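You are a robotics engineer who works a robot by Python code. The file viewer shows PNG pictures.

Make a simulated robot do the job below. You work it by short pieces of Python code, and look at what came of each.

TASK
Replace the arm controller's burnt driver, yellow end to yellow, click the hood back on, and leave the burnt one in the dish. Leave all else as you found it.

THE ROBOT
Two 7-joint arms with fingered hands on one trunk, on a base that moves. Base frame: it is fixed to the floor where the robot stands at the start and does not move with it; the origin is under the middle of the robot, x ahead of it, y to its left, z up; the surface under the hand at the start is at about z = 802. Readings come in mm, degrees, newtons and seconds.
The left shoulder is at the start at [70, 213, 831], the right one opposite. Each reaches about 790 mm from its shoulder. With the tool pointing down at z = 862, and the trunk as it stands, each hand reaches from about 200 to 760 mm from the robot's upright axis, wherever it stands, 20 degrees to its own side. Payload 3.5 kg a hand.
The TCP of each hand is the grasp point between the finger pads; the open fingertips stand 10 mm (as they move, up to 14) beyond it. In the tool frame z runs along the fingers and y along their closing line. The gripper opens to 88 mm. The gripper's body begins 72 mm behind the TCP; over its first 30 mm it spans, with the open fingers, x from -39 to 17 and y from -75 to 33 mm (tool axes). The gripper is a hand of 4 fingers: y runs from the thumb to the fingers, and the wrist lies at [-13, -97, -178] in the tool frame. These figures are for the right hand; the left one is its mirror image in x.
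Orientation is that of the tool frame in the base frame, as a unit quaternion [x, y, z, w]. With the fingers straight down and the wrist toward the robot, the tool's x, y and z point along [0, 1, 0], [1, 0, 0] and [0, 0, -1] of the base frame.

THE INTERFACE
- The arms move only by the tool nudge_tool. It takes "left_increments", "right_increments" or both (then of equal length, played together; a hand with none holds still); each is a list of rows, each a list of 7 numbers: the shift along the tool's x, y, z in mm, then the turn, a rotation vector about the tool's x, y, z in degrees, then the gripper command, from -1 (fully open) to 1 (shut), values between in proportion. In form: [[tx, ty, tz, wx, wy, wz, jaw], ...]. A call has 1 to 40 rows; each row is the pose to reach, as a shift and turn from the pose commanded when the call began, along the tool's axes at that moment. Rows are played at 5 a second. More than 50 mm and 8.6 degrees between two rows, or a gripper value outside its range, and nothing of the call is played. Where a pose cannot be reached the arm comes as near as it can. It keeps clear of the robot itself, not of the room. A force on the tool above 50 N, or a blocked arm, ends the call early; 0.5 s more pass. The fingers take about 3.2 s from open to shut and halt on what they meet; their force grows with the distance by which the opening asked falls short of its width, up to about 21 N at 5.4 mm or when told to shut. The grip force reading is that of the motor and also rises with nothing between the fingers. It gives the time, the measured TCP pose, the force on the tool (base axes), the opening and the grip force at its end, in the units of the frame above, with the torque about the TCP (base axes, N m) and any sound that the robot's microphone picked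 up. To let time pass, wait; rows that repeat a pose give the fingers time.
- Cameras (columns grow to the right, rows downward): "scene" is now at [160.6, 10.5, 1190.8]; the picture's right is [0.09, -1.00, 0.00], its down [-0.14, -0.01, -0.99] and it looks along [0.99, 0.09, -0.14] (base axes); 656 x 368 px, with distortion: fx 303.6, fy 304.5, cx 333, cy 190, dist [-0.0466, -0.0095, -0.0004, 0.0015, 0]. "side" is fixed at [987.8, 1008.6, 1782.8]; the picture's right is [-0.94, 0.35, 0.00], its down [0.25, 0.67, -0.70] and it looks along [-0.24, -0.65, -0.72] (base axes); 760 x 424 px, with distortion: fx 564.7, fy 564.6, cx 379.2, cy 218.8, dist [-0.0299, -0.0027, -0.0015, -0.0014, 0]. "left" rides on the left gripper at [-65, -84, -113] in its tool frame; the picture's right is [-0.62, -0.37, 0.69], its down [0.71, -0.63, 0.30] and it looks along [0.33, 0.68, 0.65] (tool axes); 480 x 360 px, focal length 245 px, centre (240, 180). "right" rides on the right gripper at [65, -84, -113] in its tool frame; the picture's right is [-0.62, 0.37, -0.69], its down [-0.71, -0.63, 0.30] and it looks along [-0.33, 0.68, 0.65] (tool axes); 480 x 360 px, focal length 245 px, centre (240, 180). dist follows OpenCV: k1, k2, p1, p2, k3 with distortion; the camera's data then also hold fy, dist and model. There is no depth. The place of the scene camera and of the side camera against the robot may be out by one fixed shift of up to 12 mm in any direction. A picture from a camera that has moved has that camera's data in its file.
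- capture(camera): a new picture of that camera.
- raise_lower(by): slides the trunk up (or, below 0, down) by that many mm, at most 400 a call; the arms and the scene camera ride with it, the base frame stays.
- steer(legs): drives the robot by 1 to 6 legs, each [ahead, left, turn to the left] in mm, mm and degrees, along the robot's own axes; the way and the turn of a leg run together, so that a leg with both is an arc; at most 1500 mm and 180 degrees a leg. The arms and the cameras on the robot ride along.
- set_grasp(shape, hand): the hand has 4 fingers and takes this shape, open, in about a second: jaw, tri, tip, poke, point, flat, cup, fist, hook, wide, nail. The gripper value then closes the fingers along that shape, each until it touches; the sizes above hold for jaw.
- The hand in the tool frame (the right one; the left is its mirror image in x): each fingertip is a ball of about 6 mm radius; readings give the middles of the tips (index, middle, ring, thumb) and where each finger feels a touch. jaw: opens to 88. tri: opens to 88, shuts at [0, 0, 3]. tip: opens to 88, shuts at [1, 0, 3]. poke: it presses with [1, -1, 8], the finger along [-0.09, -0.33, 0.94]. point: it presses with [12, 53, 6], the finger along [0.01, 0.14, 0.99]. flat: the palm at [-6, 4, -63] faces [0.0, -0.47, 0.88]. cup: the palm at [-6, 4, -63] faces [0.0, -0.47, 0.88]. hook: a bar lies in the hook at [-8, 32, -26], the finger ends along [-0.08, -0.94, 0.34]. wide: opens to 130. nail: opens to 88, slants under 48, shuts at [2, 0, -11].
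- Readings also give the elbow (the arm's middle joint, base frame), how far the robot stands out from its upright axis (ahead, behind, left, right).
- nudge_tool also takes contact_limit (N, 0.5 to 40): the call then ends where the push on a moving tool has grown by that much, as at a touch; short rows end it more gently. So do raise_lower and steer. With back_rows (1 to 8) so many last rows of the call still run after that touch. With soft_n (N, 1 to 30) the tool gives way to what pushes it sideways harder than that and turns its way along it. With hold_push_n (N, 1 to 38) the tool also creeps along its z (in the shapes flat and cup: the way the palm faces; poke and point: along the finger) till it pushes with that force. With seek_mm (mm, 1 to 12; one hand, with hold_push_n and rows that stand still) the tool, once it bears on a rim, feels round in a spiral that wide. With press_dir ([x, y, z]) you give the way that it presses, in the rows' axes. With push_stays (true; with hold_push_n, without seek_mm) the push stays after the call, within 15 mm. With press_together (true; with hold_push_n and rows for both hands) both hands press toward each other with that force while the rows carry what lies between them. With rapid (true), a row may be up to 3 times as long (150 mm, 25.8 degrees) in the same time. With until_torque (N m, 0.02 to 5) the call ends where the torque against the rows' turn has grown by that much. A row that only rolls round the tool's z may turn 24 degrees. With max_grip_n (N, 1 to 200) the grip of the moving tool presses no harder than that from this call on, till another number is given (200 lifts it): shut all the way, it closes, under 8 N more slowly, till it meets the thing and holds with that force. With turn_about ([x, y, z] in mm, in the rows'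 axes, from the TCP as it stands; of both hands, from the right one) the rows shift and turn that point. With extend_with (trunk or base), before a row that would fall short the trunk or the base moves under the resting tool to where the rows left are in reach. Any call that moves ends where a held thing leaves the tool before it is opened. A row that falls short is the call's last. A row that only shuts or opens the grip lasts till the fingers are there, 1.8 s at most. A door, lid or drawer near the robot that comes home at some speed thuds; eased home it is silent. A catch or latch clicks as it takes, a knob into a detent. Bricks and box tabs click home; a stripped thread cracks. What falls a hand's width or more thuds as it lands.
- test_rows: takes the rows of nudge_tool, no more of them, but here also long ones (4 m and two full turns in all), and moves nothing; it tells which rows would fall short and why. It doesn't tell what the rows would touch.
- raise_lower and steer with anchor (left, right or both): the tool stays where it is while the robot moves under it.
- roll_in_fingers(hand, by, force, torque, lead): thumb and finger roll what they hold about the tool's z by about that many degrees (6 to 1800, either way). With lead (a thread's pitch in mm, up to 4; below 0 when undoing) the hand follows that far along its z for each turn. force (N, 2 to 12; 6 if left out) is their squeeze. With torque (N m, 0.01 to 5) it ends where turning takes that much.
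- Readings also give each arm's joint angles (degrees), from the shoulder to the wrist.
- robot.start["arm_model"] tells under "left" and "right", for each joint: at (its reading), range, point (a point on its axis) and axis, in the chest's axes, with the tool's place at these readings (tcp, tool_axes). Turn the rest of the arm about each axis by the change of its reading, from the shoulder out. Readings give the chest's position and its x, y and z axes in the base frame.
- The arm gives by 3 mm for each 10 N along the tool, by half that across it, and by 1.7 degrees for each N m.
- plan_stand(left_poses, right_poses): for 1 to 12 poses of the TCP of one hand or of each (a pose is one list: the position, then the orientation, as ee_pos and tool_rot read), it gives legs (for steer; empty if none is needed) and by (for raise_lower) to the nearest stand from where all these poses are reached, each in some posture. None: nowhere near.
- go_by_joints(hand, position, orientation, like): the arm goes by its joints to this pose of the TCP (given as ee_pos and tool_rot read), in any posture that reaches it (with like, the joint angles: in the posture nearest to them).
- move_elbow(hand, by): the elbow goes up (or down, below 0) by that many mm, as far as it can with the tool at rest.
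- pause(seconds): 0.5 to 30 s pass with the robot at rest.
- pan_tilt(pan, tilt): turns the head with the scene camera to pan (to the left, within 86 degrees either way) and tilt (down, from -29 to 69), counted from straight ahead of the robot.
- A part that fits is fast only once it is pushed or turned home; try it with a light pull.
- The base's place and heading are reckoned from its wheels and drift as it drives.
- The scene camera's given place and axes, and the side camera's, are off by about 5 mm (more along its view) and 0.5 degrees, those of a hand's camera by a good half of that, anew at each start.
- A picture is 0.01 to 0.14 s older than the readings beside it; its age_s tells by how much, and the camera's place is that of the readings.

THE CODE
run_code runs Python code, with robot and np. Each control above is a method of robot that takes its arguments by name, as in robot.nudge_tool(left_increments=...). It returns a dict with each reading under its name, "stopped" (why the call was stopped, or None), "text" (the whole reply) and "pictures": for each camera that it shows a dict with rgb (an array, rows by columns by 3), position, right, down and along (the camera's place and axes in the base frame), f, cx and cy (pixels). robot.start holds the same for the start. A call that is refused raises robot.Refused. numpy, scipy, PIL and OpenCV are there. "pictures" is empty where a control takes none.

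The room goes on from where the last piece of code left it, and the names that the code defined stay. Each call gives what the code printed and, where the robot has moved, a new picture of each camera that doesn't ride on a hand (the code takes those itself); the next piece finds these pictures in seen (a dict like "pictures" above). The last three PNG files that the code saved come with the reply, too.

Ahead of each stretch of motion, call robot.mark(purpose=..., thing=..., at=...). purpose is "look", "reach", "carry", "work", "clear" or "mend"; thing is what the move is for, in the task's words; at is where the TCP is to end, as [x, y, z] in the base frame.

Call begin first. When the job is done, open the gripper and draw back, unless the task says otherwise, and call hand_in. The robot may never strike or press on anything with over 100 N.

Request:
begin()

```text
The code runs in /workdir/runs/start0.
time: 0.0
left_ee_pos: [442.8, 346.6, 971.4]
left_tool_rot: [0.707, 0.707, -0.001, 0.001]
left_contact_force: [-0.1, 0.2, 0.2]
left_torque: [0.0, -0.03, 0.03]
left_finger_gap: 87.7
left_grip_force: 0.0
left_shape: jaw
left_fingertips: [[-4.7, 48.9, 2.3], [9.4, 49.1, 2.9], [23.5, 49.7, 0.2], [0.5, -49.4, 1.2]]
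left_joint angles: [169.8, -7.5, -55.5, 86.5, -65.3, -43.8, 14.5]
left_elbow: [137.0, 196.2, 1122.0]
right_ee_pos: [563.1, -24.0, 1009.0]
right_tool_rot: [0.707, 0.707, -0.001, 0.0]
right_contact_force: [0.4, 0.1, -0.6]
right_torque: [0.02, 0.05, 0.01]
right_finger_gap: 87.5
right_grip_force: 0.0
right_shape: jaw
right_fingertips: [[5.1, 48.2, 2.2], [-9.6, 49.7, 3.2], [-22.6, 49.4, 0.0], [0.0, -49.3, 1.5]]
right_joint angles: [153.0, -17.0, 21.9, 39.7, 41.9, -71.1, -15.7]
right_elbow: [219.3, -114.3, 1067.6]
trunk travel left (down, up): [-394.0, 446.0]
robot x, y, heading: [-0.0, 1.0, 0.0]
stands out: [625.0, 265.0, 419.0, 278.0]
chest position: [2.7, 1.0, 831.2]
chest axes: [[1.0, 0.0, -0.0026], [0.0, 1.0, -0.001], [0.0026, 0.001, 1.0]]
head pan, tilt: [4.9, 8.1]
at 0 s; pictures: scene, side
```

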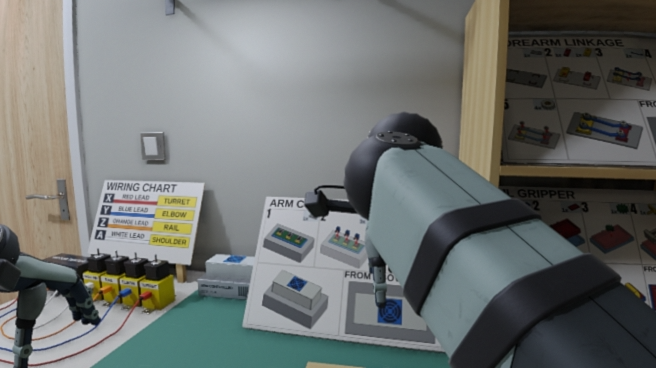

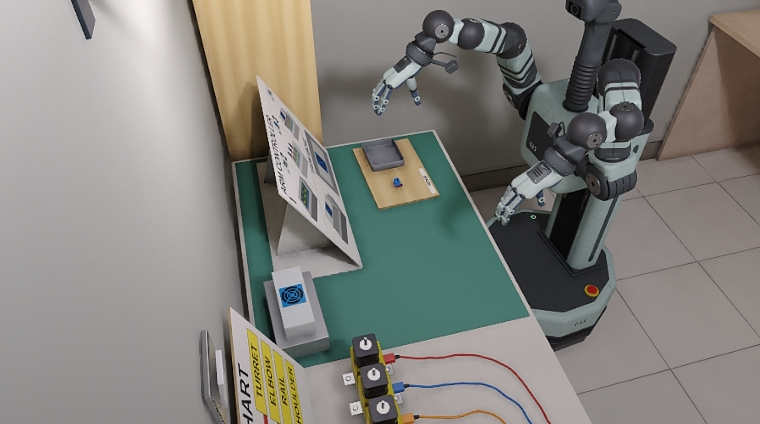

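```python
from PIL import Image
import cv2
print(robot.start.keys())
print(robot.start['arm_model'])
def save(p,name,scale=1,crop=None):
    im=Image.fromarray(p['rgb'])
    if crop: im=im.crop(crop)
    if scale!=1: im=im.resize((int(im.width*scale),int(im.height*scale)),Image.LANCZOS)
    im.save(name)
for k,v in robot.start['pictures'].items():
    print(k,{a:b for a,b in v.items() if a!='rgb'})
r=robot.capture(camera='left'); print(r['text']); L=r['pictures']['left']
r=robot.capture(camera='right'); R=r['pictures']['right']
save(L,'l.png',2);save(R,'r.png',2)
save(robot.start['pictures']['side'],'s.png',3,(220,100,560,424))
```

```text
dict_keys(['stopped', 'text', 'time', 'left_ee_pos', 'left_tool_rot', 'left_contact_force', 'left_torque', 'left_finger_gap', 'left_grip_force', 'left_shape', 'left_fingertips', 'left_joint angles', 'left_elbow', 'right_ee_pos', 'right_tool_rot', 'right_contact_force', 'right_torque', 'right_finger_gap', 'right_grip_force', 'right_shape', 'right_fingertips', 'right_joint angles', 'right_elbow', 'trunk travel left (down, up)', 'robot x, y, heading', 'stands out', 'chest position', 'chest axes', 'head pan, tilt', 'pictures', 'arm_model'])
{'left': {'at': [169.82, -7.55, -55.46, 86.52, -65.28, -43.82, 14.48], 'range': [[-66.0, 170.0], [-23.0, 147.0], [-147.0, 147.0], [2.0, 144.0], [-84.0, 84.0], [-115.0, 115.0], [-172.0, 172.0]], 'point': [[67.9, 144.5, 0.5], [67.9, 212.0, 0.6], [83.2, 200.3, 87.0], [135.5, 196.6, 288.8], [269.5, 370.2, 332.0], [339.6, 357.7, 319.8], [372.9, 357.7, 276.0]], 'axis': [[0.0, -1.0, -0.001], [-0.9847, -0.0002, 0.1741], [-0.1726, 0.1324, -0.9761], [-0.7982, 0.5618, 0.2174], [0.1373, -0.1816, 0.9737], [-0.199, -0.9681, -0.1525], [-0.605, -0.0011, 0.7962]], 'slides': [False, False, False, False, False, False, False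], 'tcp': [437.2, 345.3, 142.3], 'tool_axes': [[-0.0002, 1.0, 0.0012], [1.0, 0.0002, 0.004], [0.004, 0.0012, -1.0]]}, 'right': {'at': [153.05, -16.99, 21.9, 39.7, 41.92, -71.09, -15.69], 'range': [[-66.0, 170.0], [-23.0, 147.0], [-147.0, 147.0], [2.0, 144.0], [-84.0, 84.0], [-115.0, 115.0], [-172.0, 172.0]], 'point': [[67.9, -146.3, 0.2], [67.9, -213.8, 0.1], [106.1, -188.0, 75.7], [217.7, -117.4, 237.2], [392.1, -19.8, 337.1], [458.7, -38.3, 358.2], [492.0, -38.2, 314.4]], 'axis': [[0.0, -1.0, -0.001], [0.8925, 0.0005, -0.451], [0.4313, 0.2914, 0.8539], [-0.4552, 0.8874, -0.0729], [0.3238, 0.0888, -0.9419], [-0.2154, -0.9625, -0.1648], [0.6049, 0.0009, -0.7963]], 'slides': [False, False, False, False, False, False, False], 'tcp': [556.3, -25.5, 180.8], 'tool_axes': [[0.0001, 1.0, 0.0012], [1.0, -0.0001, 0.0039], [0.0039, 0.0012, -1.0]]}}
scene {'position': array([ 160.6,   10.5, 1190.8]), 'right': array([ 8.620e-02, -9.963e-01,  8.000e-04]), 'down': array([-0.1421, -0.0131, -0.9898]), 'along': array([ 0.9861,  0.0852, -0.1427]), 'f': 303.6, 'cx': 333.0, 'cy': 190.0, 'fy': 304.5, 'dist': array([-0.0466, -0.0095, -0.0004,  0.0015,  0.    ]), 'model': 'radial', 'age_s': 0.024}
right {'position': array([ 478.3,   41.3, 1121.5]), 'right': array([ 0.3693, -0.6194,  0.6928]), 'down': array([-0.6304, -0.7148, -0.3029]), 'along': array([ 0.6827, -0.3249, -0.6545]), 'f': 245.0, 'cx': 240.0, 'cy': 180.0, 'age_s': 0.023}
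left {'position': array([ 357.4,  282.8, 1083.9]), 'right': array([-0.369 , -0.6209, -0.6915]), 'down': array([-0.631 ,  0.7137, -0.3042]), 'along': array([ 0.6825,  0.324 , -0.6552]), 'f': 245.0, 'cx': 240.0, 'cy': 180.0, 'age_s': 0.046}
side {'position': array([ 987.8, 1008.6, 1782.8]), 'right': array([-0.937 ,  0.3492,  0.    ]), 'down': array([ 0.2505,  0.6721, -0.6968]), 'along': array([-0.2433, -0.6529, -0.7173]), 'f': 564.7, 'cx': 379.2, 'cy': 218.8, 'fy': 564.6, 'dist': array([-0.0299, -0.0027, -0.0015, -0.0014,  0.    ]), 'model': 'radial', 'age_s': 0.037}
taken
at 0 s; pictures: l.png, r.png, s.png
```

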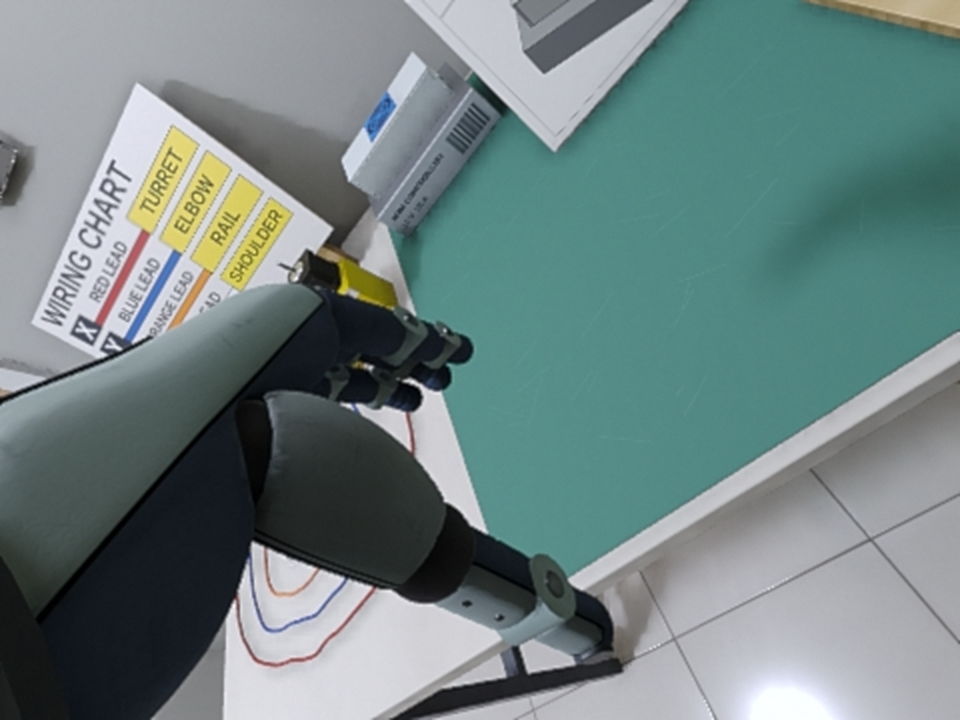

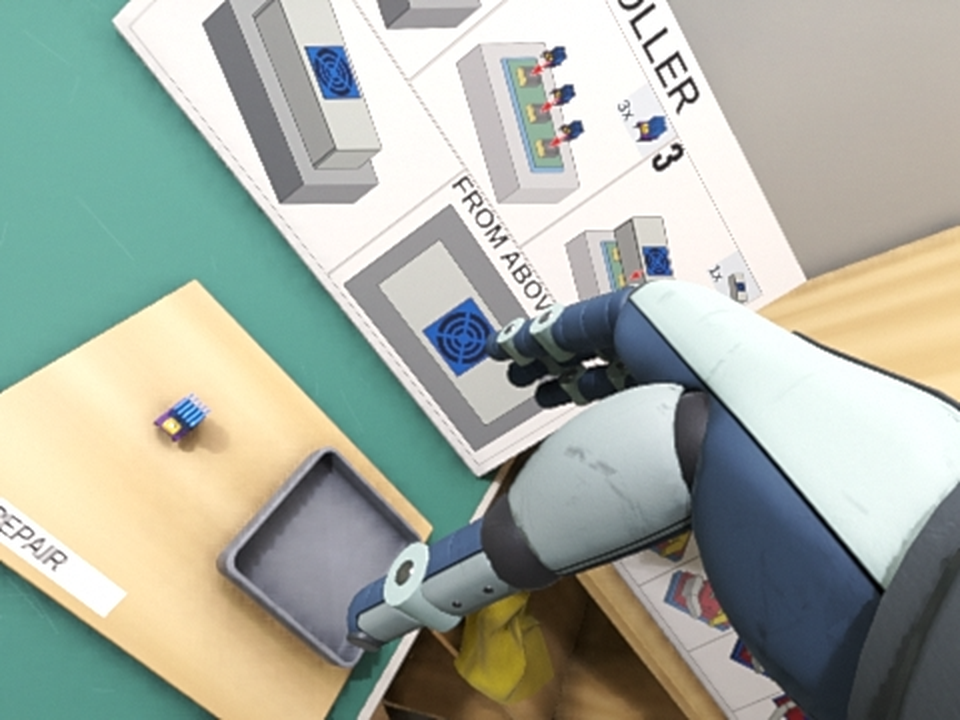

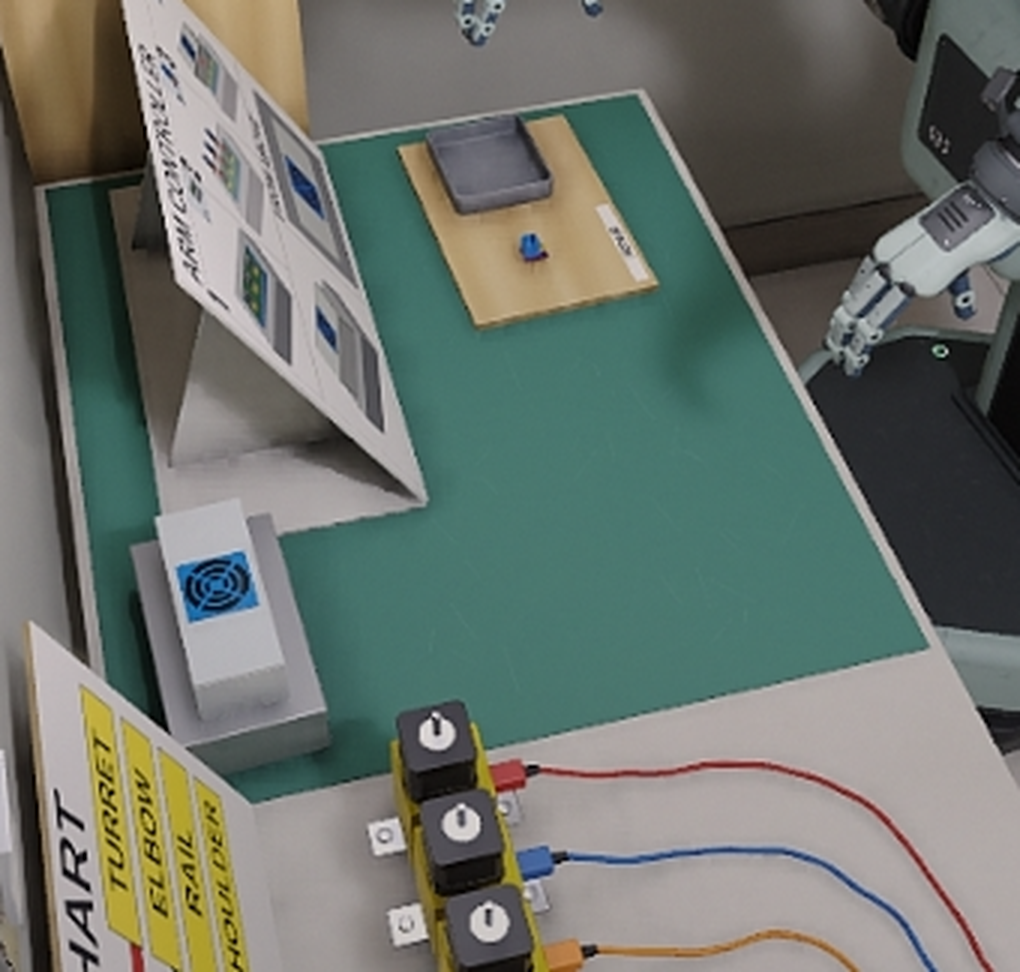

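```python
from scipy.spatial.transform import Rotation as Rot
np.set_printoptions(precision=2,suppress=True)
def ray(p,u,v):
    fy=p.get('fy',p['f'])
    K=np.array([[p['f'],0,p['cx']],[0,fy,p['cy']],[0,0,1.]])
    d=np.array(p.get('dist',np.zeros(5)),float)
    xy=cv2.undistortPoints(np.array([[[u,v]]],float),K,d)[0,0]
    w=xy[0]*np.array(p['right'])+xy[1]*np.array(p['down'])+np.array(p['along'])
    return np.array(p['position'],float),w/np.linalg.norm(w)
def onz(p,u,v,z):
    o,w=ray(p,u,v); return o+w*(z-o[2])/w[2]
def proj(p,X):
    X=np.atleast_2d(np.array(X,float))-p['position']
    c=np.stack([X@p['right'],X@p['down'],X@p['along']],1)
    fy=p.get('fy',p['f'])
    K=np.array([[p['f'],0,p['cx']],[0,fy,p['cy']],[0,0,1.]])
    d=np.array(p.get('dist',np.zeros(5)),float)
    return cv2.projectPoints(c,np.zeros(3),np.zeros(3),K,d)[0][:,0]
def tri(*obs):
    A=np.zeros((3,3));b=np.zeros(3)
    rs=[ray(*o) for o in obs]
    for o,w in rs:
        M=np.eye(3)-np.outer(w,w);A+=M;b+=M@o
    X=np.linalg.solve(A,b)
    return X,[round(float(np.linalg.norm(np.cross(X-o,w))),1) for o,w in rs]
S0=robot.start['pictures']['side'];C0=robot.start['pictures']['scene'];L0=L;R0=R
def sc(u,v): return (S0,220+u/3-.33,100+v/3-.33)
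for n,(u,v) in dict(tab1=(642,90),tab2=(35,187),tab3=(940,648),mat=(255,803),card=(427,503),cardb=(110,187),cardb2=(280,535),b1=(477,326),b2=(657,287),b3=(398,147),b4=(565,114),spare=(531,256),ctl1=(328,745),ctl2=(225,775)).items():
    print(n,onz(*sc(u,v),802))
print('card',tri(sc(427,503),(L0,278,75),(C0,243,327),(R0,56,10)))
print('b1',tri(sc(477,326),(R0,97.5,140)))
print('spare',tri(sc(531,248),(R0,92,208)))
print('hood near-left',tri(sc(283,665),(C0,206,262),(L0,175,90)))
save(C0,'c.png',5,(150,180,450,368))
save(L0,'l.png',6,(150,10,290,130))
save(R0,'r.png',12,(60,180,130,240))
```

```text
tab1 [ 384.75 -162.92  802.  ]
tab2 [ 953.05 -222.02  802.  ]
tab3 [453.11 491.69 802.  ]
mat [929.87 440.93 802.  ]
card [743.98 244.23 802.  ]
cardb [ 889.99 -198.47  802.  ]
cardb2 [854.89 235.2  802.  ]
b1 [643.79  81.69 802.  ]
b2 [485.59  90.93 802.  ]
b3 [ 630.39 -162.22  802.  ]
b4 [ 467.89 -154.18  802.  ]
spare [570.73  18.03 802.  ]
ctl1 [873.28 416.25 802.  ]
ctl2 [942.84 414.38 802.  ]
card (array([745.97, 250.53, 808.13]), [1.2, 2.1, 8.8, 6.1])
b1 (array([649.8 ,  89.58, 813.47]), [3.2, 3.2])
spare (array([579.37,  33.79, 828.3 ]), [1.8, 1.8])
hood near-left (array([891.38, 406.61, 891.26]), [2.2, 6.5, 4.8])
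at 0 s; pictures: c.png, l.png, r.png
```

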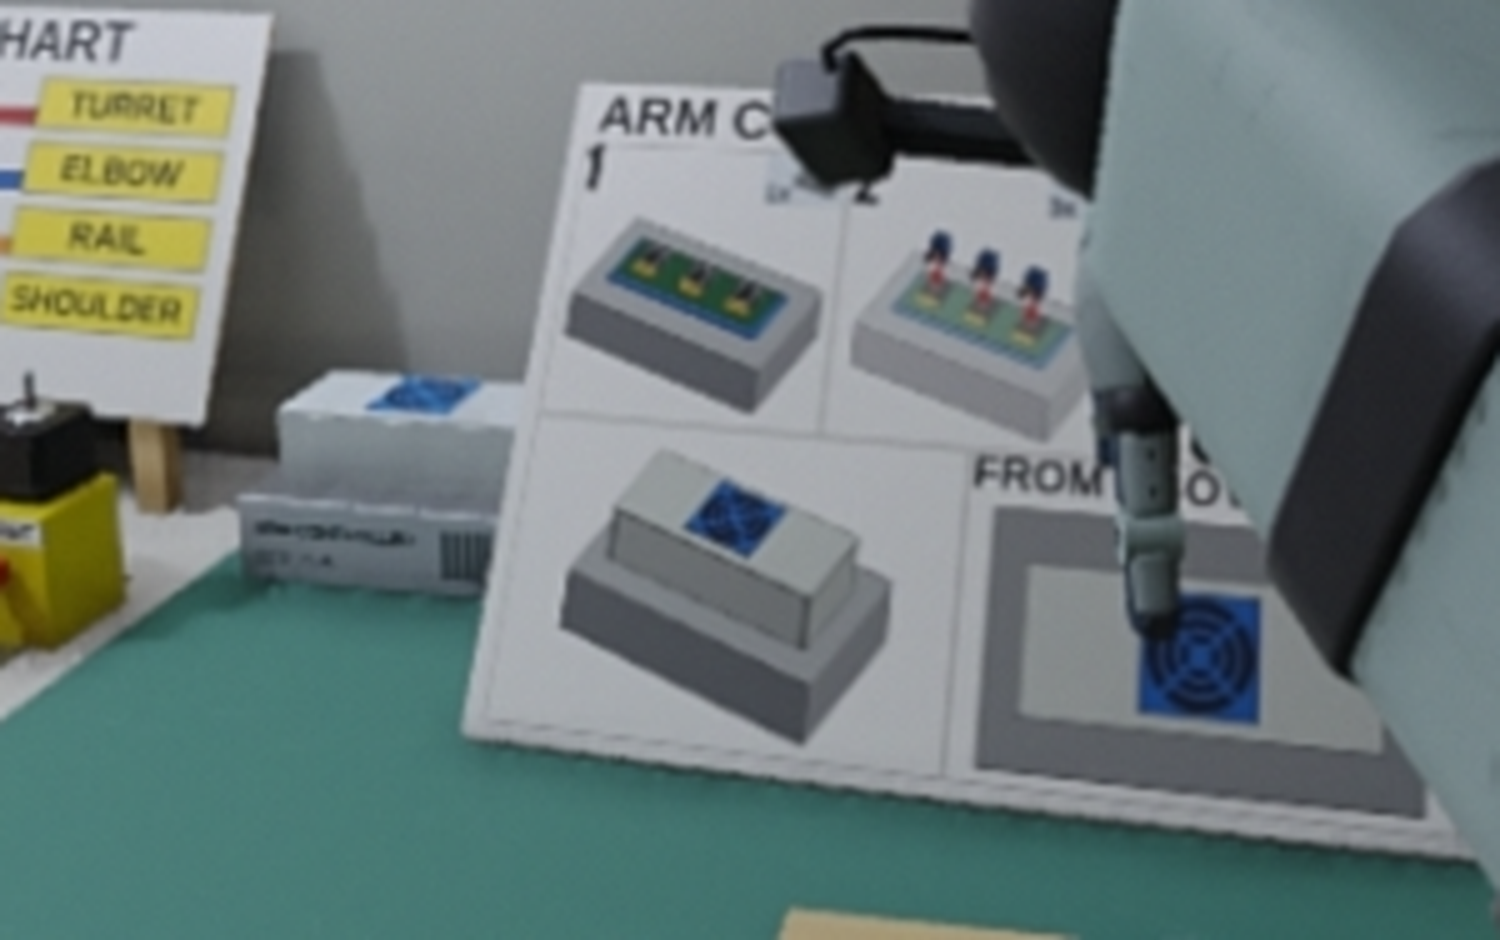

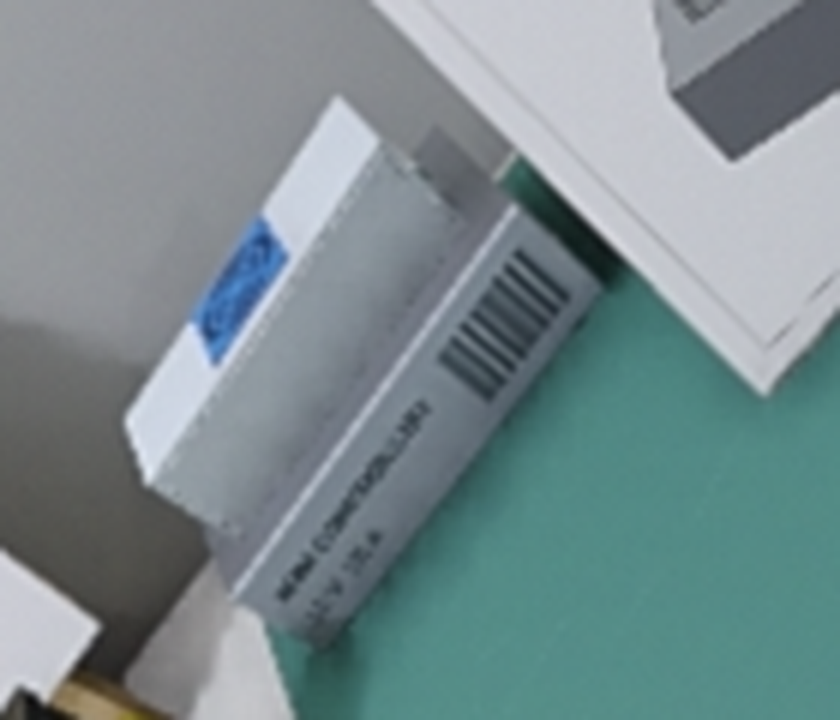

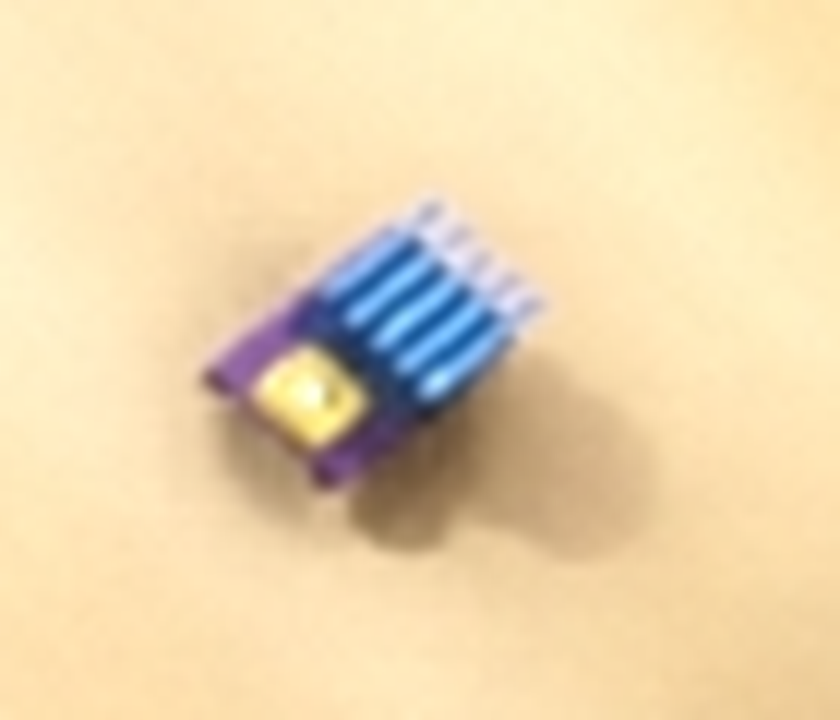

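```python
def avg(cam,n=6):
    ps=[robot.capture(camera=cam)['pictures'][cam] for i in range(n)]
    p=dict(ps[-1]); p['rgb']=np.clip(np.mean([q['rgb'].astype(float) for q in ps],0)+.5,0,255).astype(np.uint8)
    return p
from PIL import ImageDraw
def view(p,name,crop=None,scale=4,pts=None,lines=None,grid=10,gamma=1):
    rgb=p['rgb']
    if gamma!=1: rgb=(255*(rgb/255.)**gamma).astype(np.uint8)
    im=Image.fromarray(rgb)
    if crop is None: crop=(0,0,im.width,im.height)
    crop=tuple(int(c) for c in crop)
    im=im.crop(crop).resize((int((crop[2]-crop[0])*scale),int((crop[3]-crop[1])*scale)),Image.BICUBIC)
    d=ImageDraw.Draw(im)
    T=lambda q:((q[0]-crop[0]+.5)*scale,(q[1]-crop[1]+.5)*scale)
    if grid:
        for u in range(-(-crop[0]//grid)*grid,crop[2],grid):
            x=T((u,0))[0]; d.line([x,0,x,8],fill=(255,0,0)); d.text((x+2,8),str(u),fill=(255,0,0))
        for v in range(-(-crop[1]//grid)*grid,crop[3],grid):
            y=T((0,v))[1]; d.line([0,y,8,y],fill=(255,0,0)); d.text((10,y-5),str(v),fill=(255,0,0))
    if pts is not None:
        for q in proj(p,pts):
            x,y=T(q); d.ellipse([x-3,y-3,x+3,y+3],outline=(255,0,0))
    if lines is not None:
        for a,b in lines:
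            q=proj(p,[a,b]); d.line([T(q[0]),T(q[1])],fill=(255,0,0))
    im.save(name)
S0=avg('side');C0=avg('scene');L0=avg('left');R0=avg('right')
view(S0,'s.png',(250,255,350,370),9)
view(S0,'s2.png',(345,130,445,215),10)
view(R0,'r.png',(200,0,400,170),6)
```

```text
at 0 s; pictures: s.png, s2.png, r.png
```

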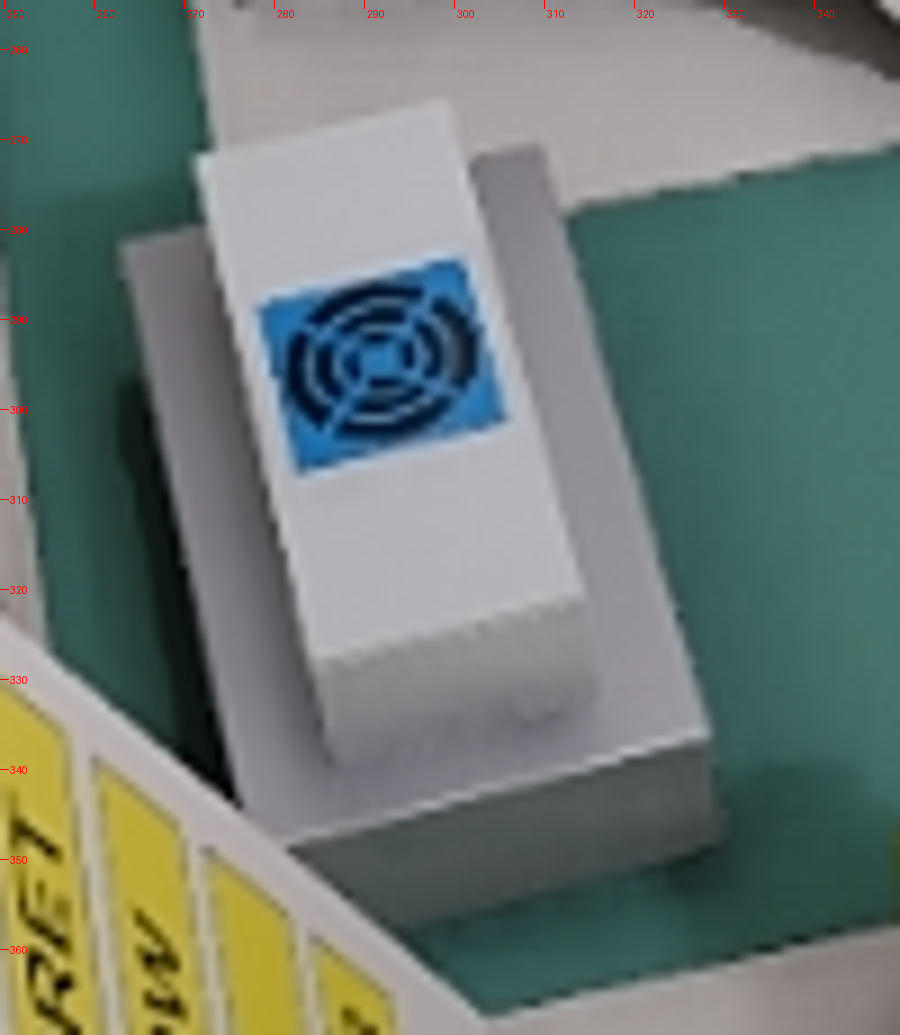

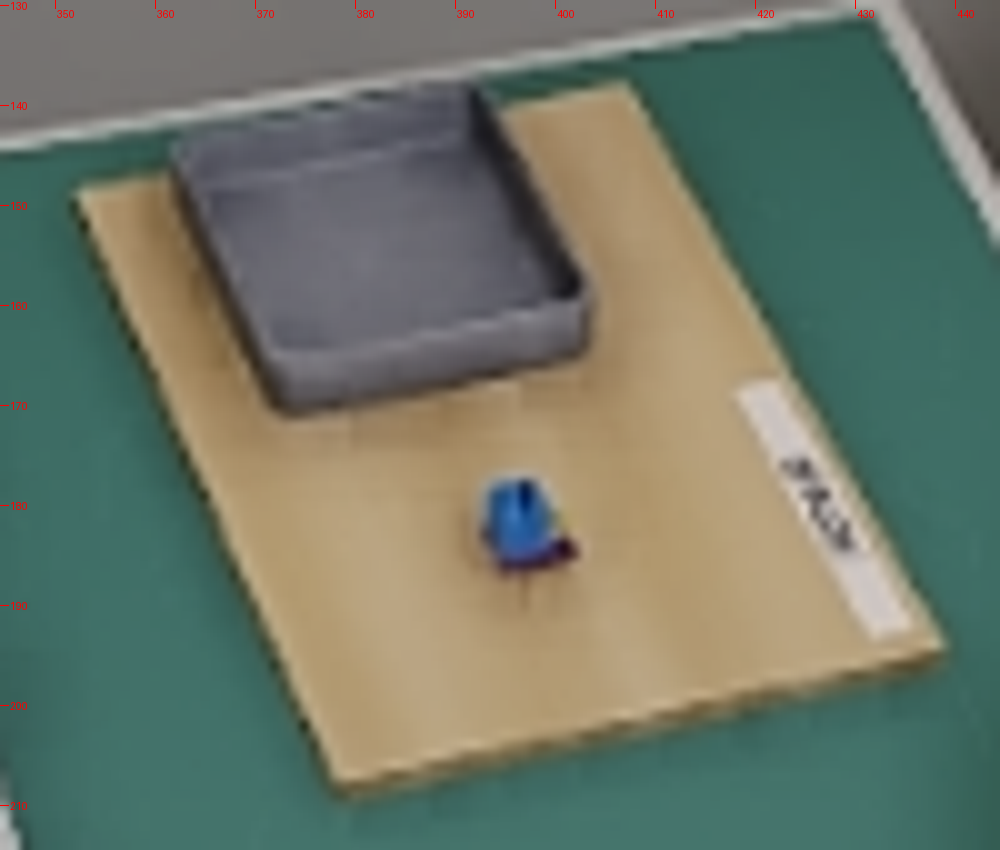

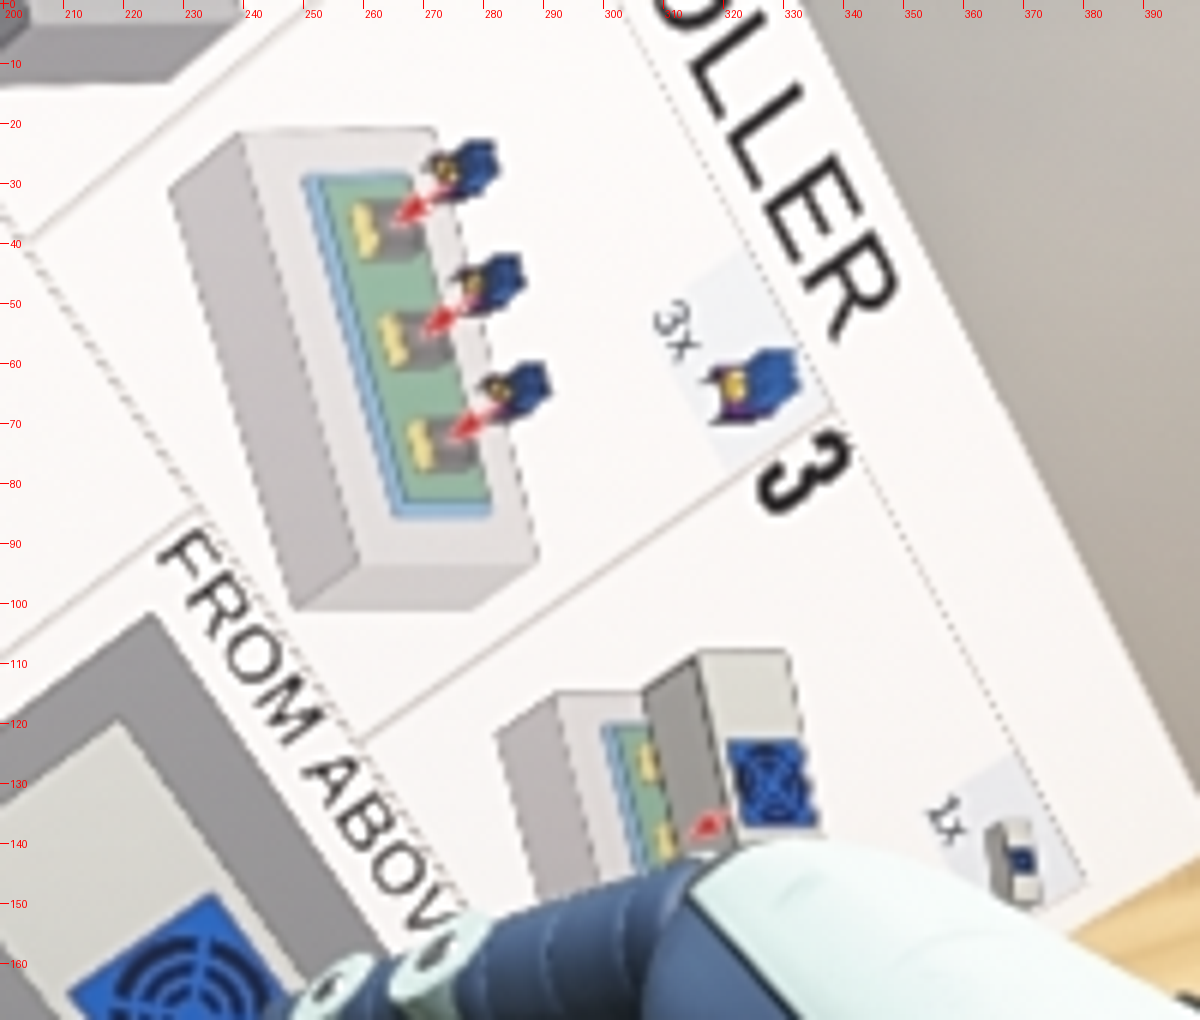

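```python
def z(p,crop,scale): return lambda u,v:(p,crop[0]+u/scale-.5,crop[1]+v/scale-.5)
s=z(S0,(250,255),9); l=z(L0,(150,10),6); c=z(C0,(150,180),5)
P={}
P['h_nl']=tri(s(582,592),l(148,485),c(278,412))
P['h_fl']=tri(s(313,660),l(124,420),c(333,370))
P['h_nr']=tri(s(448,98),l(381,143))
P['h_fr']=tri(s(195,157),l(338,94))
P['b_nl']=tri(s(710,735),l(232,598),c(240,497))
P['b_nr']=tri(s(542,143),l(514,205))
P['b_fr']=tri(s(120,242),l(435,125))
P['b_nl_bot']=tri(s(720,843),l(312,652),c(246,580))
for k,v in P.items(): print(k,v)
for a in [(582,592),(313,660),(448,98),(195,157)]: print(onz(*s(*a),886))
for a in [(710,735),(542,143),(120,242)]: print(onz(*s(*a),845))
print('card top left',tri(c(582,85),sc(178,287)))
print('chart top right',tri(c(272,15),sc(34,625),(L0,68.5,42)))
print('chart top right',tri(c(272,15),sc(34,625)))
print('chart bot right',tri(c(205,425),(L0,166,115)))
print('motor',tri(c(28,378),sc(437,718),(L0,139.5,132)))
print('table edge',onz(L0,479,166,802),onz(L0,285,290,802),onz(L0,479,176,802))
```

```text
h_nl (array([889.91, 407.3 , 892.97]), [3.6, 4.3, 7.6])
h_fl (array([946.87, 404.34, 894.48]), [2.8, 4.4, 6.8])
h_nr (array([884.62, 266.24, 893.72]), [0.2, 0.2])
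h_fr (array([942.2 , 262.55, 894.1 ]), [0.8, 0.8])
b_nl (array([870.67, 422.45, 852.07]), [2.3, 4.5, 6.4])
b_nr (array([862.96, 253.62, 854.15]), [0.5, 0.5])
b_fr (array([961.93, 246.6 , 852.43]), [0.6, 0.6])
b_nl_bot (array([871.22, 423.46, 809.22]), [2.9, 6.0, 8.5])
[891.85 399.81 886.  ]
[948.81 396.62 886.  ]
[883.71 259.99 886.  ]
[941.67 256.83 886.  ]
[871.78 416.74 845.  ]
[861.65 246.86 845.  ]
[961.62 241.25 845.  ]
card top left (array([ 896.25,  241.52, 1067.86]), [3.1, 3.1])
chart top right (array([1022.77,  470.18, 1084.01]), [4.8, 1.2, 4.2])
chart top right (array([1022.77,  473.34, 1085.03]), [2.4, 2.4])
chart bot right (array([903.02, 465.57, 874.73]), [1.6, 1.6])
motor (array([821.52, 500.19, 930.74]), [6.6, 2.5, 4.4])
table edge [434.43 213.53 802.  ] [459.08 445.53 802.  ] [428.22 220.38 802.  ]
at 0 s; pictures: none, as the robot has not moved
```

```python
def Rdown(yaw=0,pitch=0,roll=0):
    # yaw about base z; pitch>0: fingers lean away from the robot; roll about the closing line
    R=np.array([[0,1,0],[1,0,0],[0,0,-1.]]).T
    return Rot.from_euler('z',yaw,degrees=True).as_matrix()@Rot.from_euler('y',-pitch,degrees=True).as_matrix()@Rot.from_euler('x',roll,degrees=True).as_matrix()@R
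def pose(p,R): return [float(a) for a in p]+[float(a) for a in Rot.from_matrix(R).as_quat()]
Rc=Rdown(-3)
r=robot.plan_stand(left_poses=[pose([915,333,872],Rc),pose([915,333,950],Rc)],right_poses=[pose([915,291,872],Rc),pose([917,375,872],Rc),pose([917,375,930],Rc),pose([577,28,828],Rc),pose([577,28,900],Rc),pose([565,-100,835],Rc)])
print(r['text'])
view(S0,'s.png',(440,0,760,380),3,grid=20,lines=[([x,-200,zz],[x,200,zz]) for x,zz in [(150,831),(150,700),(0,831)]]+[([0,0,0],[0,0,1200])]+[([350,-250,250],[350,250,250])])
```

```text
legs: [[375.0, 450.0, 0.0], [0.0, 0.0, -15.0]]
by: 400.0
at 0 s; pictures: scene, side, s.png
```

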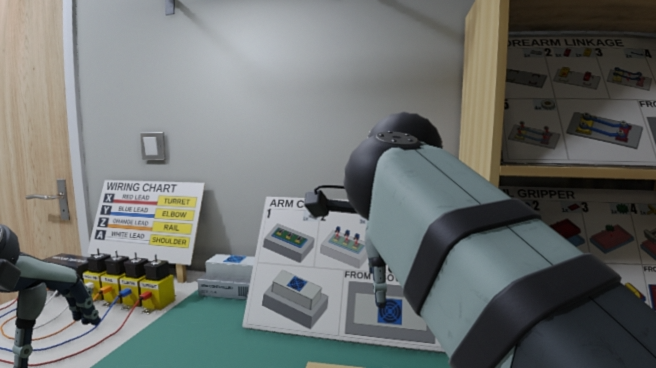

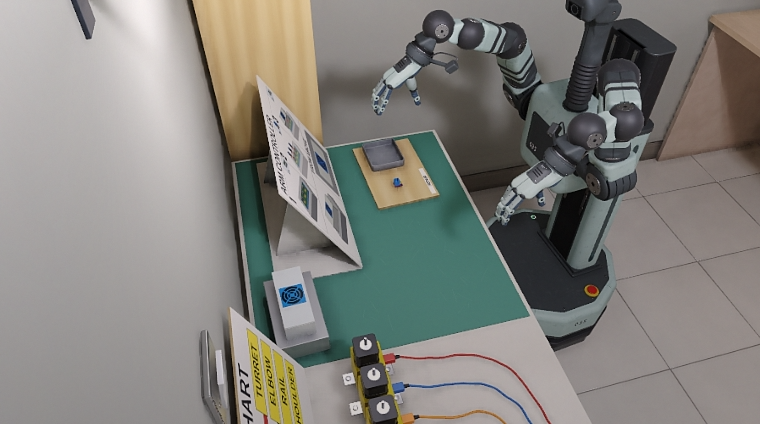

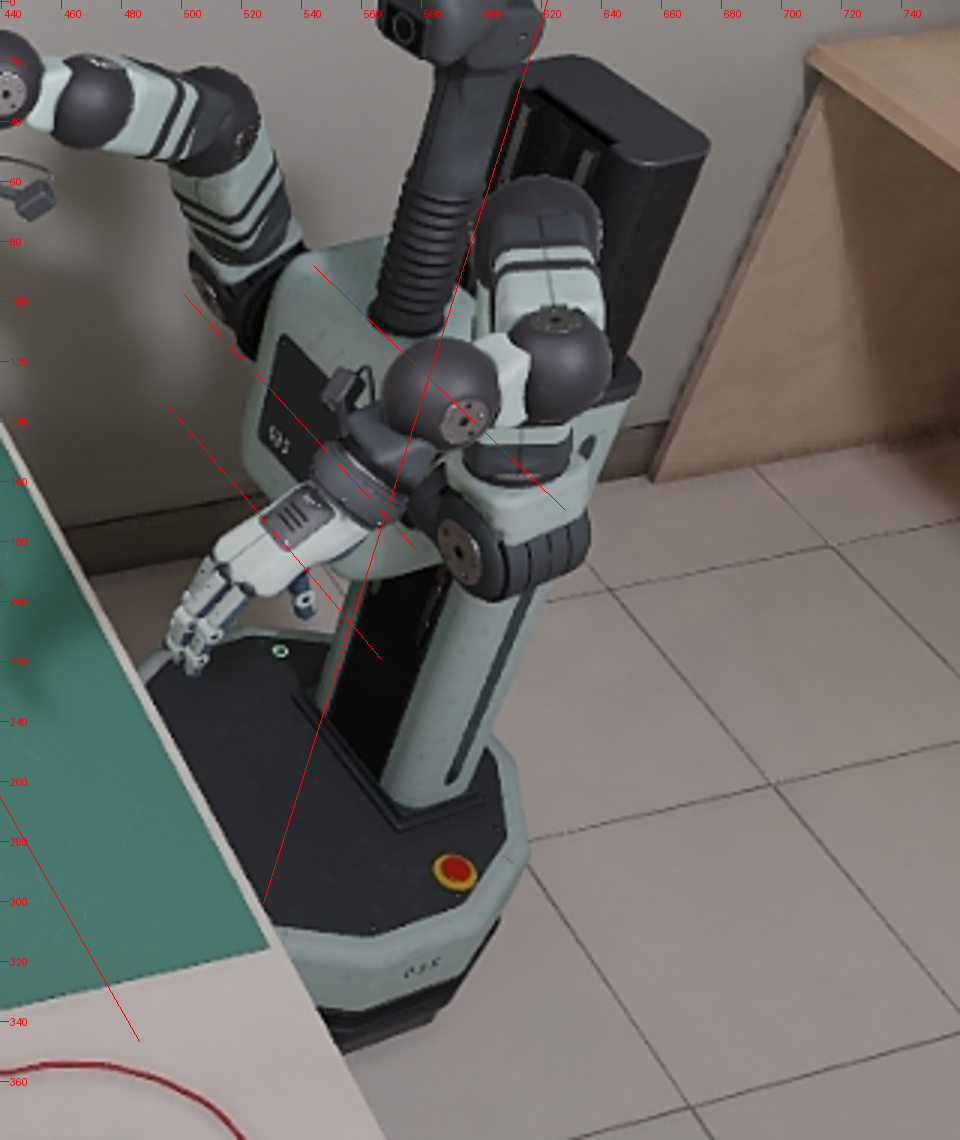

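```python
from scipy.optimize import least_squares
AM=robot.start['arm_model']
def fk(hand,q):
    m=AM[hand]; R=np.eye(3); t=np.zeros(3); pts=[]
    for i in range(7):
        p=np.array(m['point'][i]); a=np.array(m['axis'][i]); a=a/np.linalg.norm(a)
        pts.append(R@p+t)
        Ri=cv2.Rodrigues(a*np.radians(q[i]-m['at'][i]))[0]
        t=R@(p-Ri@p)+t; R=R@Ri
    return R@np.array(m['tcp'])+t, R@np.array(m['tool_axes']).T, np.array(pts)
def ik(hand,p,R,stand,q0=None,w=1.0):
    x,y,h,dz=stand
    Rb=Rot.from_euler('z',h,degrees=True).as_matrix(); o=np.array([x,y,831+dz])+Rb@[2.7,0,0]
    pl=Rb.T@(np.array(p)-o); Rl=Rb.T@R
    rg=np.array(AM[hand]['range']); mid=rg.mean(1); half=(rg[:,1]-rg[:,0])/2
    if q0 is None: q0=np.array([100,20,60,70,50,-40,-15.]) if hand=='right' else np.array([100,20,-60,70,-50,-40,15.])
    def f(q):
        a,b,_=fk(hand,q)
        return np.r_[a-pl,300*cv2.Rodrigues(b@Rl.T)[0].ravel(),w*((q-mid)/half)**3]
    s=least_squares(f,np.clip(q0,rg[:,0]+.1,rg[:,1]-.1),bounds=(rg[:,0],rg[:,1]),max_nfev=80)
    a,b,pts=fk(hand,s.x)
    return s.x,np.linalg.norm(s.fun[:6]),(Rb@pts.T).T+o
for st in [(375,450,-15,400),(340,380,-6,350),(330,330,-5,330),(330,330,0,300),(300,330,0,300),(350,380,0,380),(350,380,0,300)]:
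    print(st)
    for h,p in [('left',[915,333,872]),('left',[650,480,1020]),('right',[915,291,872]),('right',[917,375,872]),('right',[577,28,828]),('right',[577,28,900]),('right',[565,-100,835]),('right',[700,200,920])]:
        q,e,pts=ik(h,p,Rc,st); print('  ',h,p,q.round(0),round(e,1),'elbow',pts[3].round(0))
```

```text
(375, 450, -15, 400)
   left [915, 333, 872] [105. -13.  32.  83.  43.  14.  21.] 0.0 elbow [ 748.  487. 1285.]
   left [650, 480, 1020] [154. -23.  65. 144.  49.  -3.  76.] 70.7 elbow [ 581.  470. 1462.]
   right [915, 291, 872] [100.   3.  44.  84.  33.  21. -20.] 0.0 elbow [ 674.  154. 1261.]
   right [917, 375, 872] [ 93.  -6.  56.  75.  45.  24. -20.] 0.0 elbow [ 684.  204. 1230.]
   right [577, 28, 828] [119.  61. -25. 125. -39.  26. -92.] 0.0 elbow [ 444.  -63. 1274.]
   right [577, 28, 900] [ 96. 114.  56. 136.  32.  22. -97.] 0.0 elbow [ 225.  -21. 1204.]
   right [565, -100, 835] [ 116.  113.   38.  103.   31.    1. -116.] 0.0 elbow [ 240.  -24. 1168.]
   right [700, 200, 920] [119.  29.  29. 140.  30.  49. -17.] 0.0 elbow [ 588.   34. 1338.]
(340, 380, -6, 350)
   left [915, 333, 872] [113. -11.  31.  83.  35.   8.  11.] 0.0 elbow [ 696.  482. 1271.]
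   left [650, 480, 1020] [167.  -1.  41. 144.  31.  -3.  34.] 73.1 elbow [ 519.  552. 1463.]
   right [915, 291, 872] [106.   3.  47.  84.  42.  16. -10.] 0.0 elbow [ 677.  137. 1244.]
   right [917, 375, 872] [100.  -9.  55.  70.  52.  15. -11.] 0.0 elbow [ 680.  199. 1214.]
   right [577, 28, 828] [  89.  112.   44.  143.   10.   37. -101.] 0.0 elbow [ 267. -110. 1162.]
   right [577, 28, 900] [ 22. 116. 110. 144.   4.  23. -82.] 36.0 elbow [ 328. -112. 1284.]
   right [565, -100, 835] [  84.  121.   62.  124.   23.    9. -103.] 0.0 elbow [ 230.  -91. 1180.]
   right [700, 200, 920] [131.  13.  34. 144.  45.  39.  20.] 4.1 elbow [ 617.   87. 1355.]
(330, 330, -5, 330)
   left [915, 333, 872] [120. -10.  22.  90.  25.   7.  12.] 0.0 elbow [ 676.  449. 1282.]
   left [650, 480, 1020] [170. -23. -13. 144. -26.   1.   5.] 81.6 elbow [ 484.  419. 1427.]
   right [915, 291, 872] [105.  -3.  51.  77.  48.  13.  -9.] 0.0 elbow [ 671.  124. 1223.]
   right [917, 375, 872] [ 95. -15.  67.  56.  60.  17. -20.] 0.0 elbow [ 668.  186. 1174.]
   right [577, 28, 828] [ 11.  97. 110. 144.  -9.  44. -95.] 30.6 elbow [ 364. -185. 1173.]
   right [577, 28, 900] [ 12. 111. 132. 144.  18.  25. -67.] 71.4 elbow [ 357. -171. 1250.]
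   right [565, -100, 835] [ 83. 122.  65. 135.  25.  18. -97.] 0.0 elbow [ 223. -140. 1166.]
   right [700, 200, 920] [131.   7.  47. 142.  56.  30.  33.] 0.0 elbow [ 614.   78. 1342.]
(330, 330, 0, 300)
   left [915, 333, 872] [122. -13.  27.  86.  26.   1.   9.] 0.0 elbow [ 654.  460. 1261.]
   left [650, 480, 1020] [170. -23. -18. 144. -35.   2.  -2.] 76.8 elbow [ 475.  435. 1398.]
   right [915, 291, 872] [112.   3.  49.  86.  49.  12.  -4.] 0.0 elbow [ 681.  122. 1227.]
   right [917, 375, 872] [106. -10.  56.  69.  57.   9.  -5.] 0.0 elbow [ 680.  190. 1197.]
   right [577, 28, 828] [ 14. 109. 101. 144. -14.  33. -92.] 55.8 elbow [ 389. -172. 1198.]
   right [577, 28, 900] [ 22. 126. 119. 144.  10.  11. -67.] 87.9 elbow [ 355. -136. 1280.]
   right [565, -100, 835] [ 59. 130.  78. 139.  12.  13. -93.] 0.0 elbow [ 253. -128. 1213.]
   right [700, 200, 920] [145.   5.  38. 144.  44.  22.  32.] 16.2 elbow [ 589.  106. 1360.]
(300, 330, 0, 300)
   left [915, 333, 872] [119. -15.  24.  77.  24.  -4.   7.] 0.0 elbow [ 630.  455. 1245.]
   left [650, 480, 1020] [170. -23. -15. 144. -33.   5.  -1.] 54.6 elbow [ 445.  433. 1397.]
   right [915, 291, 872] [109.   2.  51.  76.  49.   9. -11.] 0.0 elbow [ 657.  126. 1209.]
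   right [917, 375, 872] [103. -12.  56.  57.  56.   6. -13.] 0.0 elbow [ 651.  199. 1178.]
   right [577, 28, 828] [ 14. 106. 116. 144.   4.  38. -78.] 42.0 elbow [ 369. -175. 1187.]
   right [577, 28, 900] [ 13. 122. 137. 144.  20.  17. -55.] 71.6 elbow [ 359. -144. 1274.]
   right [565, -100, 835] [ 75. 126.  77. 137.  28.  15. -89.] 0.0 elbow [ 222. -139. 1162.]
   right [700, 200, 920] [137.  16.  45. 142.  55.  23.  27.] 0.0 elbow [ 581.   55. 1331.]
(350, 380, 0, 380)
   left [915, 333, 872] [101. -12.  44.  74.  44.  14.  -2.] 0.0 elbow [ 703.  511. 1248.]
   left [650, 480, 1020] [158.  -8.  46. 144.  33.   8.  39.] 62.4 elbow [ 545.  528. 1473.]
   right [915, 291, 872] [105.  10.  43.  91.  41.  23.  -6.] 0.0 elbow [ 711.  137. 1265.]
   right [917, 375, 872] [103.  -6.  43.  80.  45.  16.   2.] 0.0 elbow [ 709.  218. 1257.]
   right [577, 28, 828] [  74.  112.   36.  139.  -17.   32. -115.] 0.0 elbow [ 324. -114. 1214.]
   right [577, 28, 900] [  27.  117.   82.  144.  -20.   24. -100.] 27.5 elbow [ 367. -109. 1308.]
   right [565, -100, 835] [  73.  124.   55.  121.    5.    6. -106.] 0.0 elbow [ 276.  -91. 1236.]
   right [700, 200, 920] [128.   2.  18. 144.  30.  47.  24.] 19.9 elbow [ 669.  163. 1372.]
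(350, 380, 0, 300)
   left [915, 333, 872] [123. -21.  29.  83.  28.  -2.  16.] 0.0 elbow [ 660.  471. 1258.]
   left [650, 480, 1020] [163.  16.  63. 144.  52. -13.  29.] 50.3 elbow [ 518.  651. 1405.]
   right [915, 291, 872] [117.  11.  44.  97.  46.  15.  -3.] 0.0 elbow [ 692.  130. 1245.]
   right [917, 375, 872] [112.  -1.  52.  86.  53.  12.   1.] 0.0 elbow [ 700.  196. 1225.]
   right [577, 28, 828] [ 27. 119.  83. 144. -17.  22. -98.] 31.9 elbow [ 362. -105. 1235.]
   right [577, 28, 900] [ 34. 136.  99. 144.   4.   4. -80.] 60.0 elbow [ 316.  -59. 1293.]
   right [565, -100, 835] [ 47. 132.  79. 130.   2.   1. -95.] 0.0 elbow [ 289.  -74. 1245.]
   right [700, 200, 920] [151.   7.  19. 144.  24.  22.  15.] 44.0 elbow [ 586.  141. 1376.]
at 0 s; pictures: none, as the robot has not moved
```

```python
print('foot',onz(L0,310,332,10),onz(L0,200,358,10))
print('floor seen',onz(L0,479,190,0),onz(L0,320,288,0))
print('bracket',tri((S0,88,38),(C0,170,13)))
print('switch',tri((S0,220,375),(C0,152,146)))
r_=z(R0,(60,180),12)
for n,a in dict(pcb_fl=(203,378),pcb_fr=(325,485),hs_fl=(390,228),hs_fr=(512,335),hs_bl=(435,200),hs_br=(548,305)).items(): print(n,onz(*r_(*a),820 if 'pcb' in n else 838))
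res=[]
for x in (330,360,390):
  for y in (440,490,540):
    for h in (-10,-18,-26):
      for dz in (400,):
        st=(x,y,h,dz); mm=[]
        for hd,p in [('left',[915,340,872]),('left',[915,340,950]),('right',[917,375,872]),('right',[577,28,828]),('right',[577,28,880]),('right',[565,-100,835]),('right',[700,170,900])]:
            q,e,pts=ik(hd,p,Rc,st); rg=np.array(AM[hd]['range'])
            m=min(np.min(q-rg[:,0]),np.min(rg[:,1]-q),q[3]-35)
            mm.append(round(m-e*5))
        res.append((min(mm),st,mm))
for a in sorted(res,reverse=True)[:14]: print(a)
```

```text
foot [548.77 890.52  10.  ] [ 757.39 1610.76   10.  ]
floor seen [597.07  78.84   0.  ] [660.5  748.21   0.  ]
bracket (array([1053.98,  578.46, 1584.39]), [2.8, 2.8])
switch (array([1044.38,  649.07, 1195.56]), [4.4, 4.4])
pcb_fl [571.29  40.84 820.  ]
pcb_fr [570.72  27.12 820.  ]
hs_fl [584.89  40.08 838.  ]
hs_fr [584.63  26.46 838.  ]
hs_bl [589.27  39.37 838.  ]
hs_br [588.7   26.23 838.  ]
(12, (360, 490, -18, 400), [12, 12, 17, 26, 19, 47, 15])
(11, (360, 440, -18, 400), [12, 11, 13, 18, 11, 39, 12])
(10, (390, 490, -26, 400), [10, 13, 13, 26, 20, 51, 15])
(10, (360, 490, -26, 400), [12, 13, 10, 29, 22, 53, 21])
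(10, (330, 540, -26, 400), [13, 10, 10, 41, 35, 39, 31])
(10, (330, 440, -10, 400), [10, 11, 17, 20, 11, 33, 12])
(9, (390, 540, -26, 400), [9, 11, 19, 36, 29, 45, 20])
(9, (360, 540, -26, 400), [12, 9, 16, 38, 32, 42, 25])
(9, (330, 540, -18, 400), [10, 9, 19, 38, 32, 43, 25])
(9, (330, 490, -18, 400), [9, 11, 15, 29, 22, 53, 20])
(8, (390, 540, -18, 400), [10, 8, 25, 33, 27, 46, 14])
(8, (390, 490, -18, 400), [8, 10, 18, 24, 18, 49, 10])
(8, (360, 540, -18, 400), [8, 10, 24, 35, 30, 45, 19])
(7, (390, 440, -26, 400), [14, 15, 7, 19, 11, 39, 12])
at 0 s; pictures: none, as the robot has not moved
```

```python
ST=robot.start
def show(r,keys=None):
    global ST
    ST=r
    print('stopped',r['stopped'])
    for line in r['text'].split('\n'):
        if keys is None or any(k in line for k in keys): print(line)
robot.mark(purpose='reach',thing='hood',at=[915,338,872])
r=robot.raise_lower(by=400); show(r,['ee_pos','chest pos','stands','trunk'])
if r['stopped'] is None:
    r=robot.steer(legs=[[287.6,519,-17]]); show(r)
    r=robot.pan_tilt(pan=-8,tilt=60); show(r,['head'])
```

```text
stopped None
left_ee_pos: [444.2, 348.8, 1369.6]
right_ee_pos: [560.6, -22.1, 1408.7]
trunk travel left (down, up): [-794.0, 46.0]
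stands out: [626.0, 265.0, 420.0, 278.0]
chest position: [3.1, 1.6, 1231.7]
stopped stopped in leg 1: the robot was blocked (the scanner: something stands in an arm's way); the commanded pose is now the measured one
time: 13.8
left_ee_pos: [837.5, 644.6, 1369.5]
left_tool_rot: [0.793, 0.61, -0.001, 0.001]
left_contact_force: [-0.6, -0.7, 1.2]
left_torque: [-0.02, 0.01, -0.03]
left_finger_gap: 87.7
left_grip_force: 0.0
left_shape: jaw
left_fingertips: [[-4.7, 48.9, 2.3], [9.4, 49.1, 2.9], [23.5, 49.7, 0.2], [0.5, -49.4, 1.2]]
left_joint angles: [169.7, -7.5, -55.5, 86.4, -65.4, -43.9, 14.6]
left_elbow: [507.2, 580.8, 1521.6]
right_ee_pos: [857.4, 256.5, 1409.3]
right_tool_rot: [0.792, 0.61, -0.001, 0.0]
right_contact_force: [0.3, 0.0, 0.2]
right_torque: [-0.01, -0.01, 0.0]
right_finger_gap: 87.7
right_grip_force: 0.0
right_shape: jaw
right_fingertips: [[5.1, 48.2, 2.2], [-9.6, 49.7, 3.2], [-22.6, 49.4, 0.0], [0.0, -49.3, 1.5]]
right_joint angles: [153.1, -17.0, 21.8, 40.0, 41.4, -71.1, -15.2]
right_elbow: [506.2, 253.4, 1468.4]
the right wrist leant on something, up to 15 N
trunk travel left (down, up): [-794.0, 46.0]
robot x, y, heading: [320.6, 424.3, -14.7]
stands out: [625.0, 265.0, 419.0, 279.0]
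chest position: [324.9, 422.0, 1230.7]
chest axes: [[0.9667, -0.2557, -0.0015], [0.2557, 0.9668, -0.0004], [0.0015, 0.0, 1.0]]
head pan, tilt: [4.9, 8.1]
stops so far: 1
stopped in leg 1: the robot was blocked (the scanner: something stands in an arm's way); the commanded pose is now the measured one
stopped None
robot x, y, heading: [320.6, 424.3, -14.7]
head pan, tilt: [-7.9, 60.1]
at 15 s; pictures: scene, side
```

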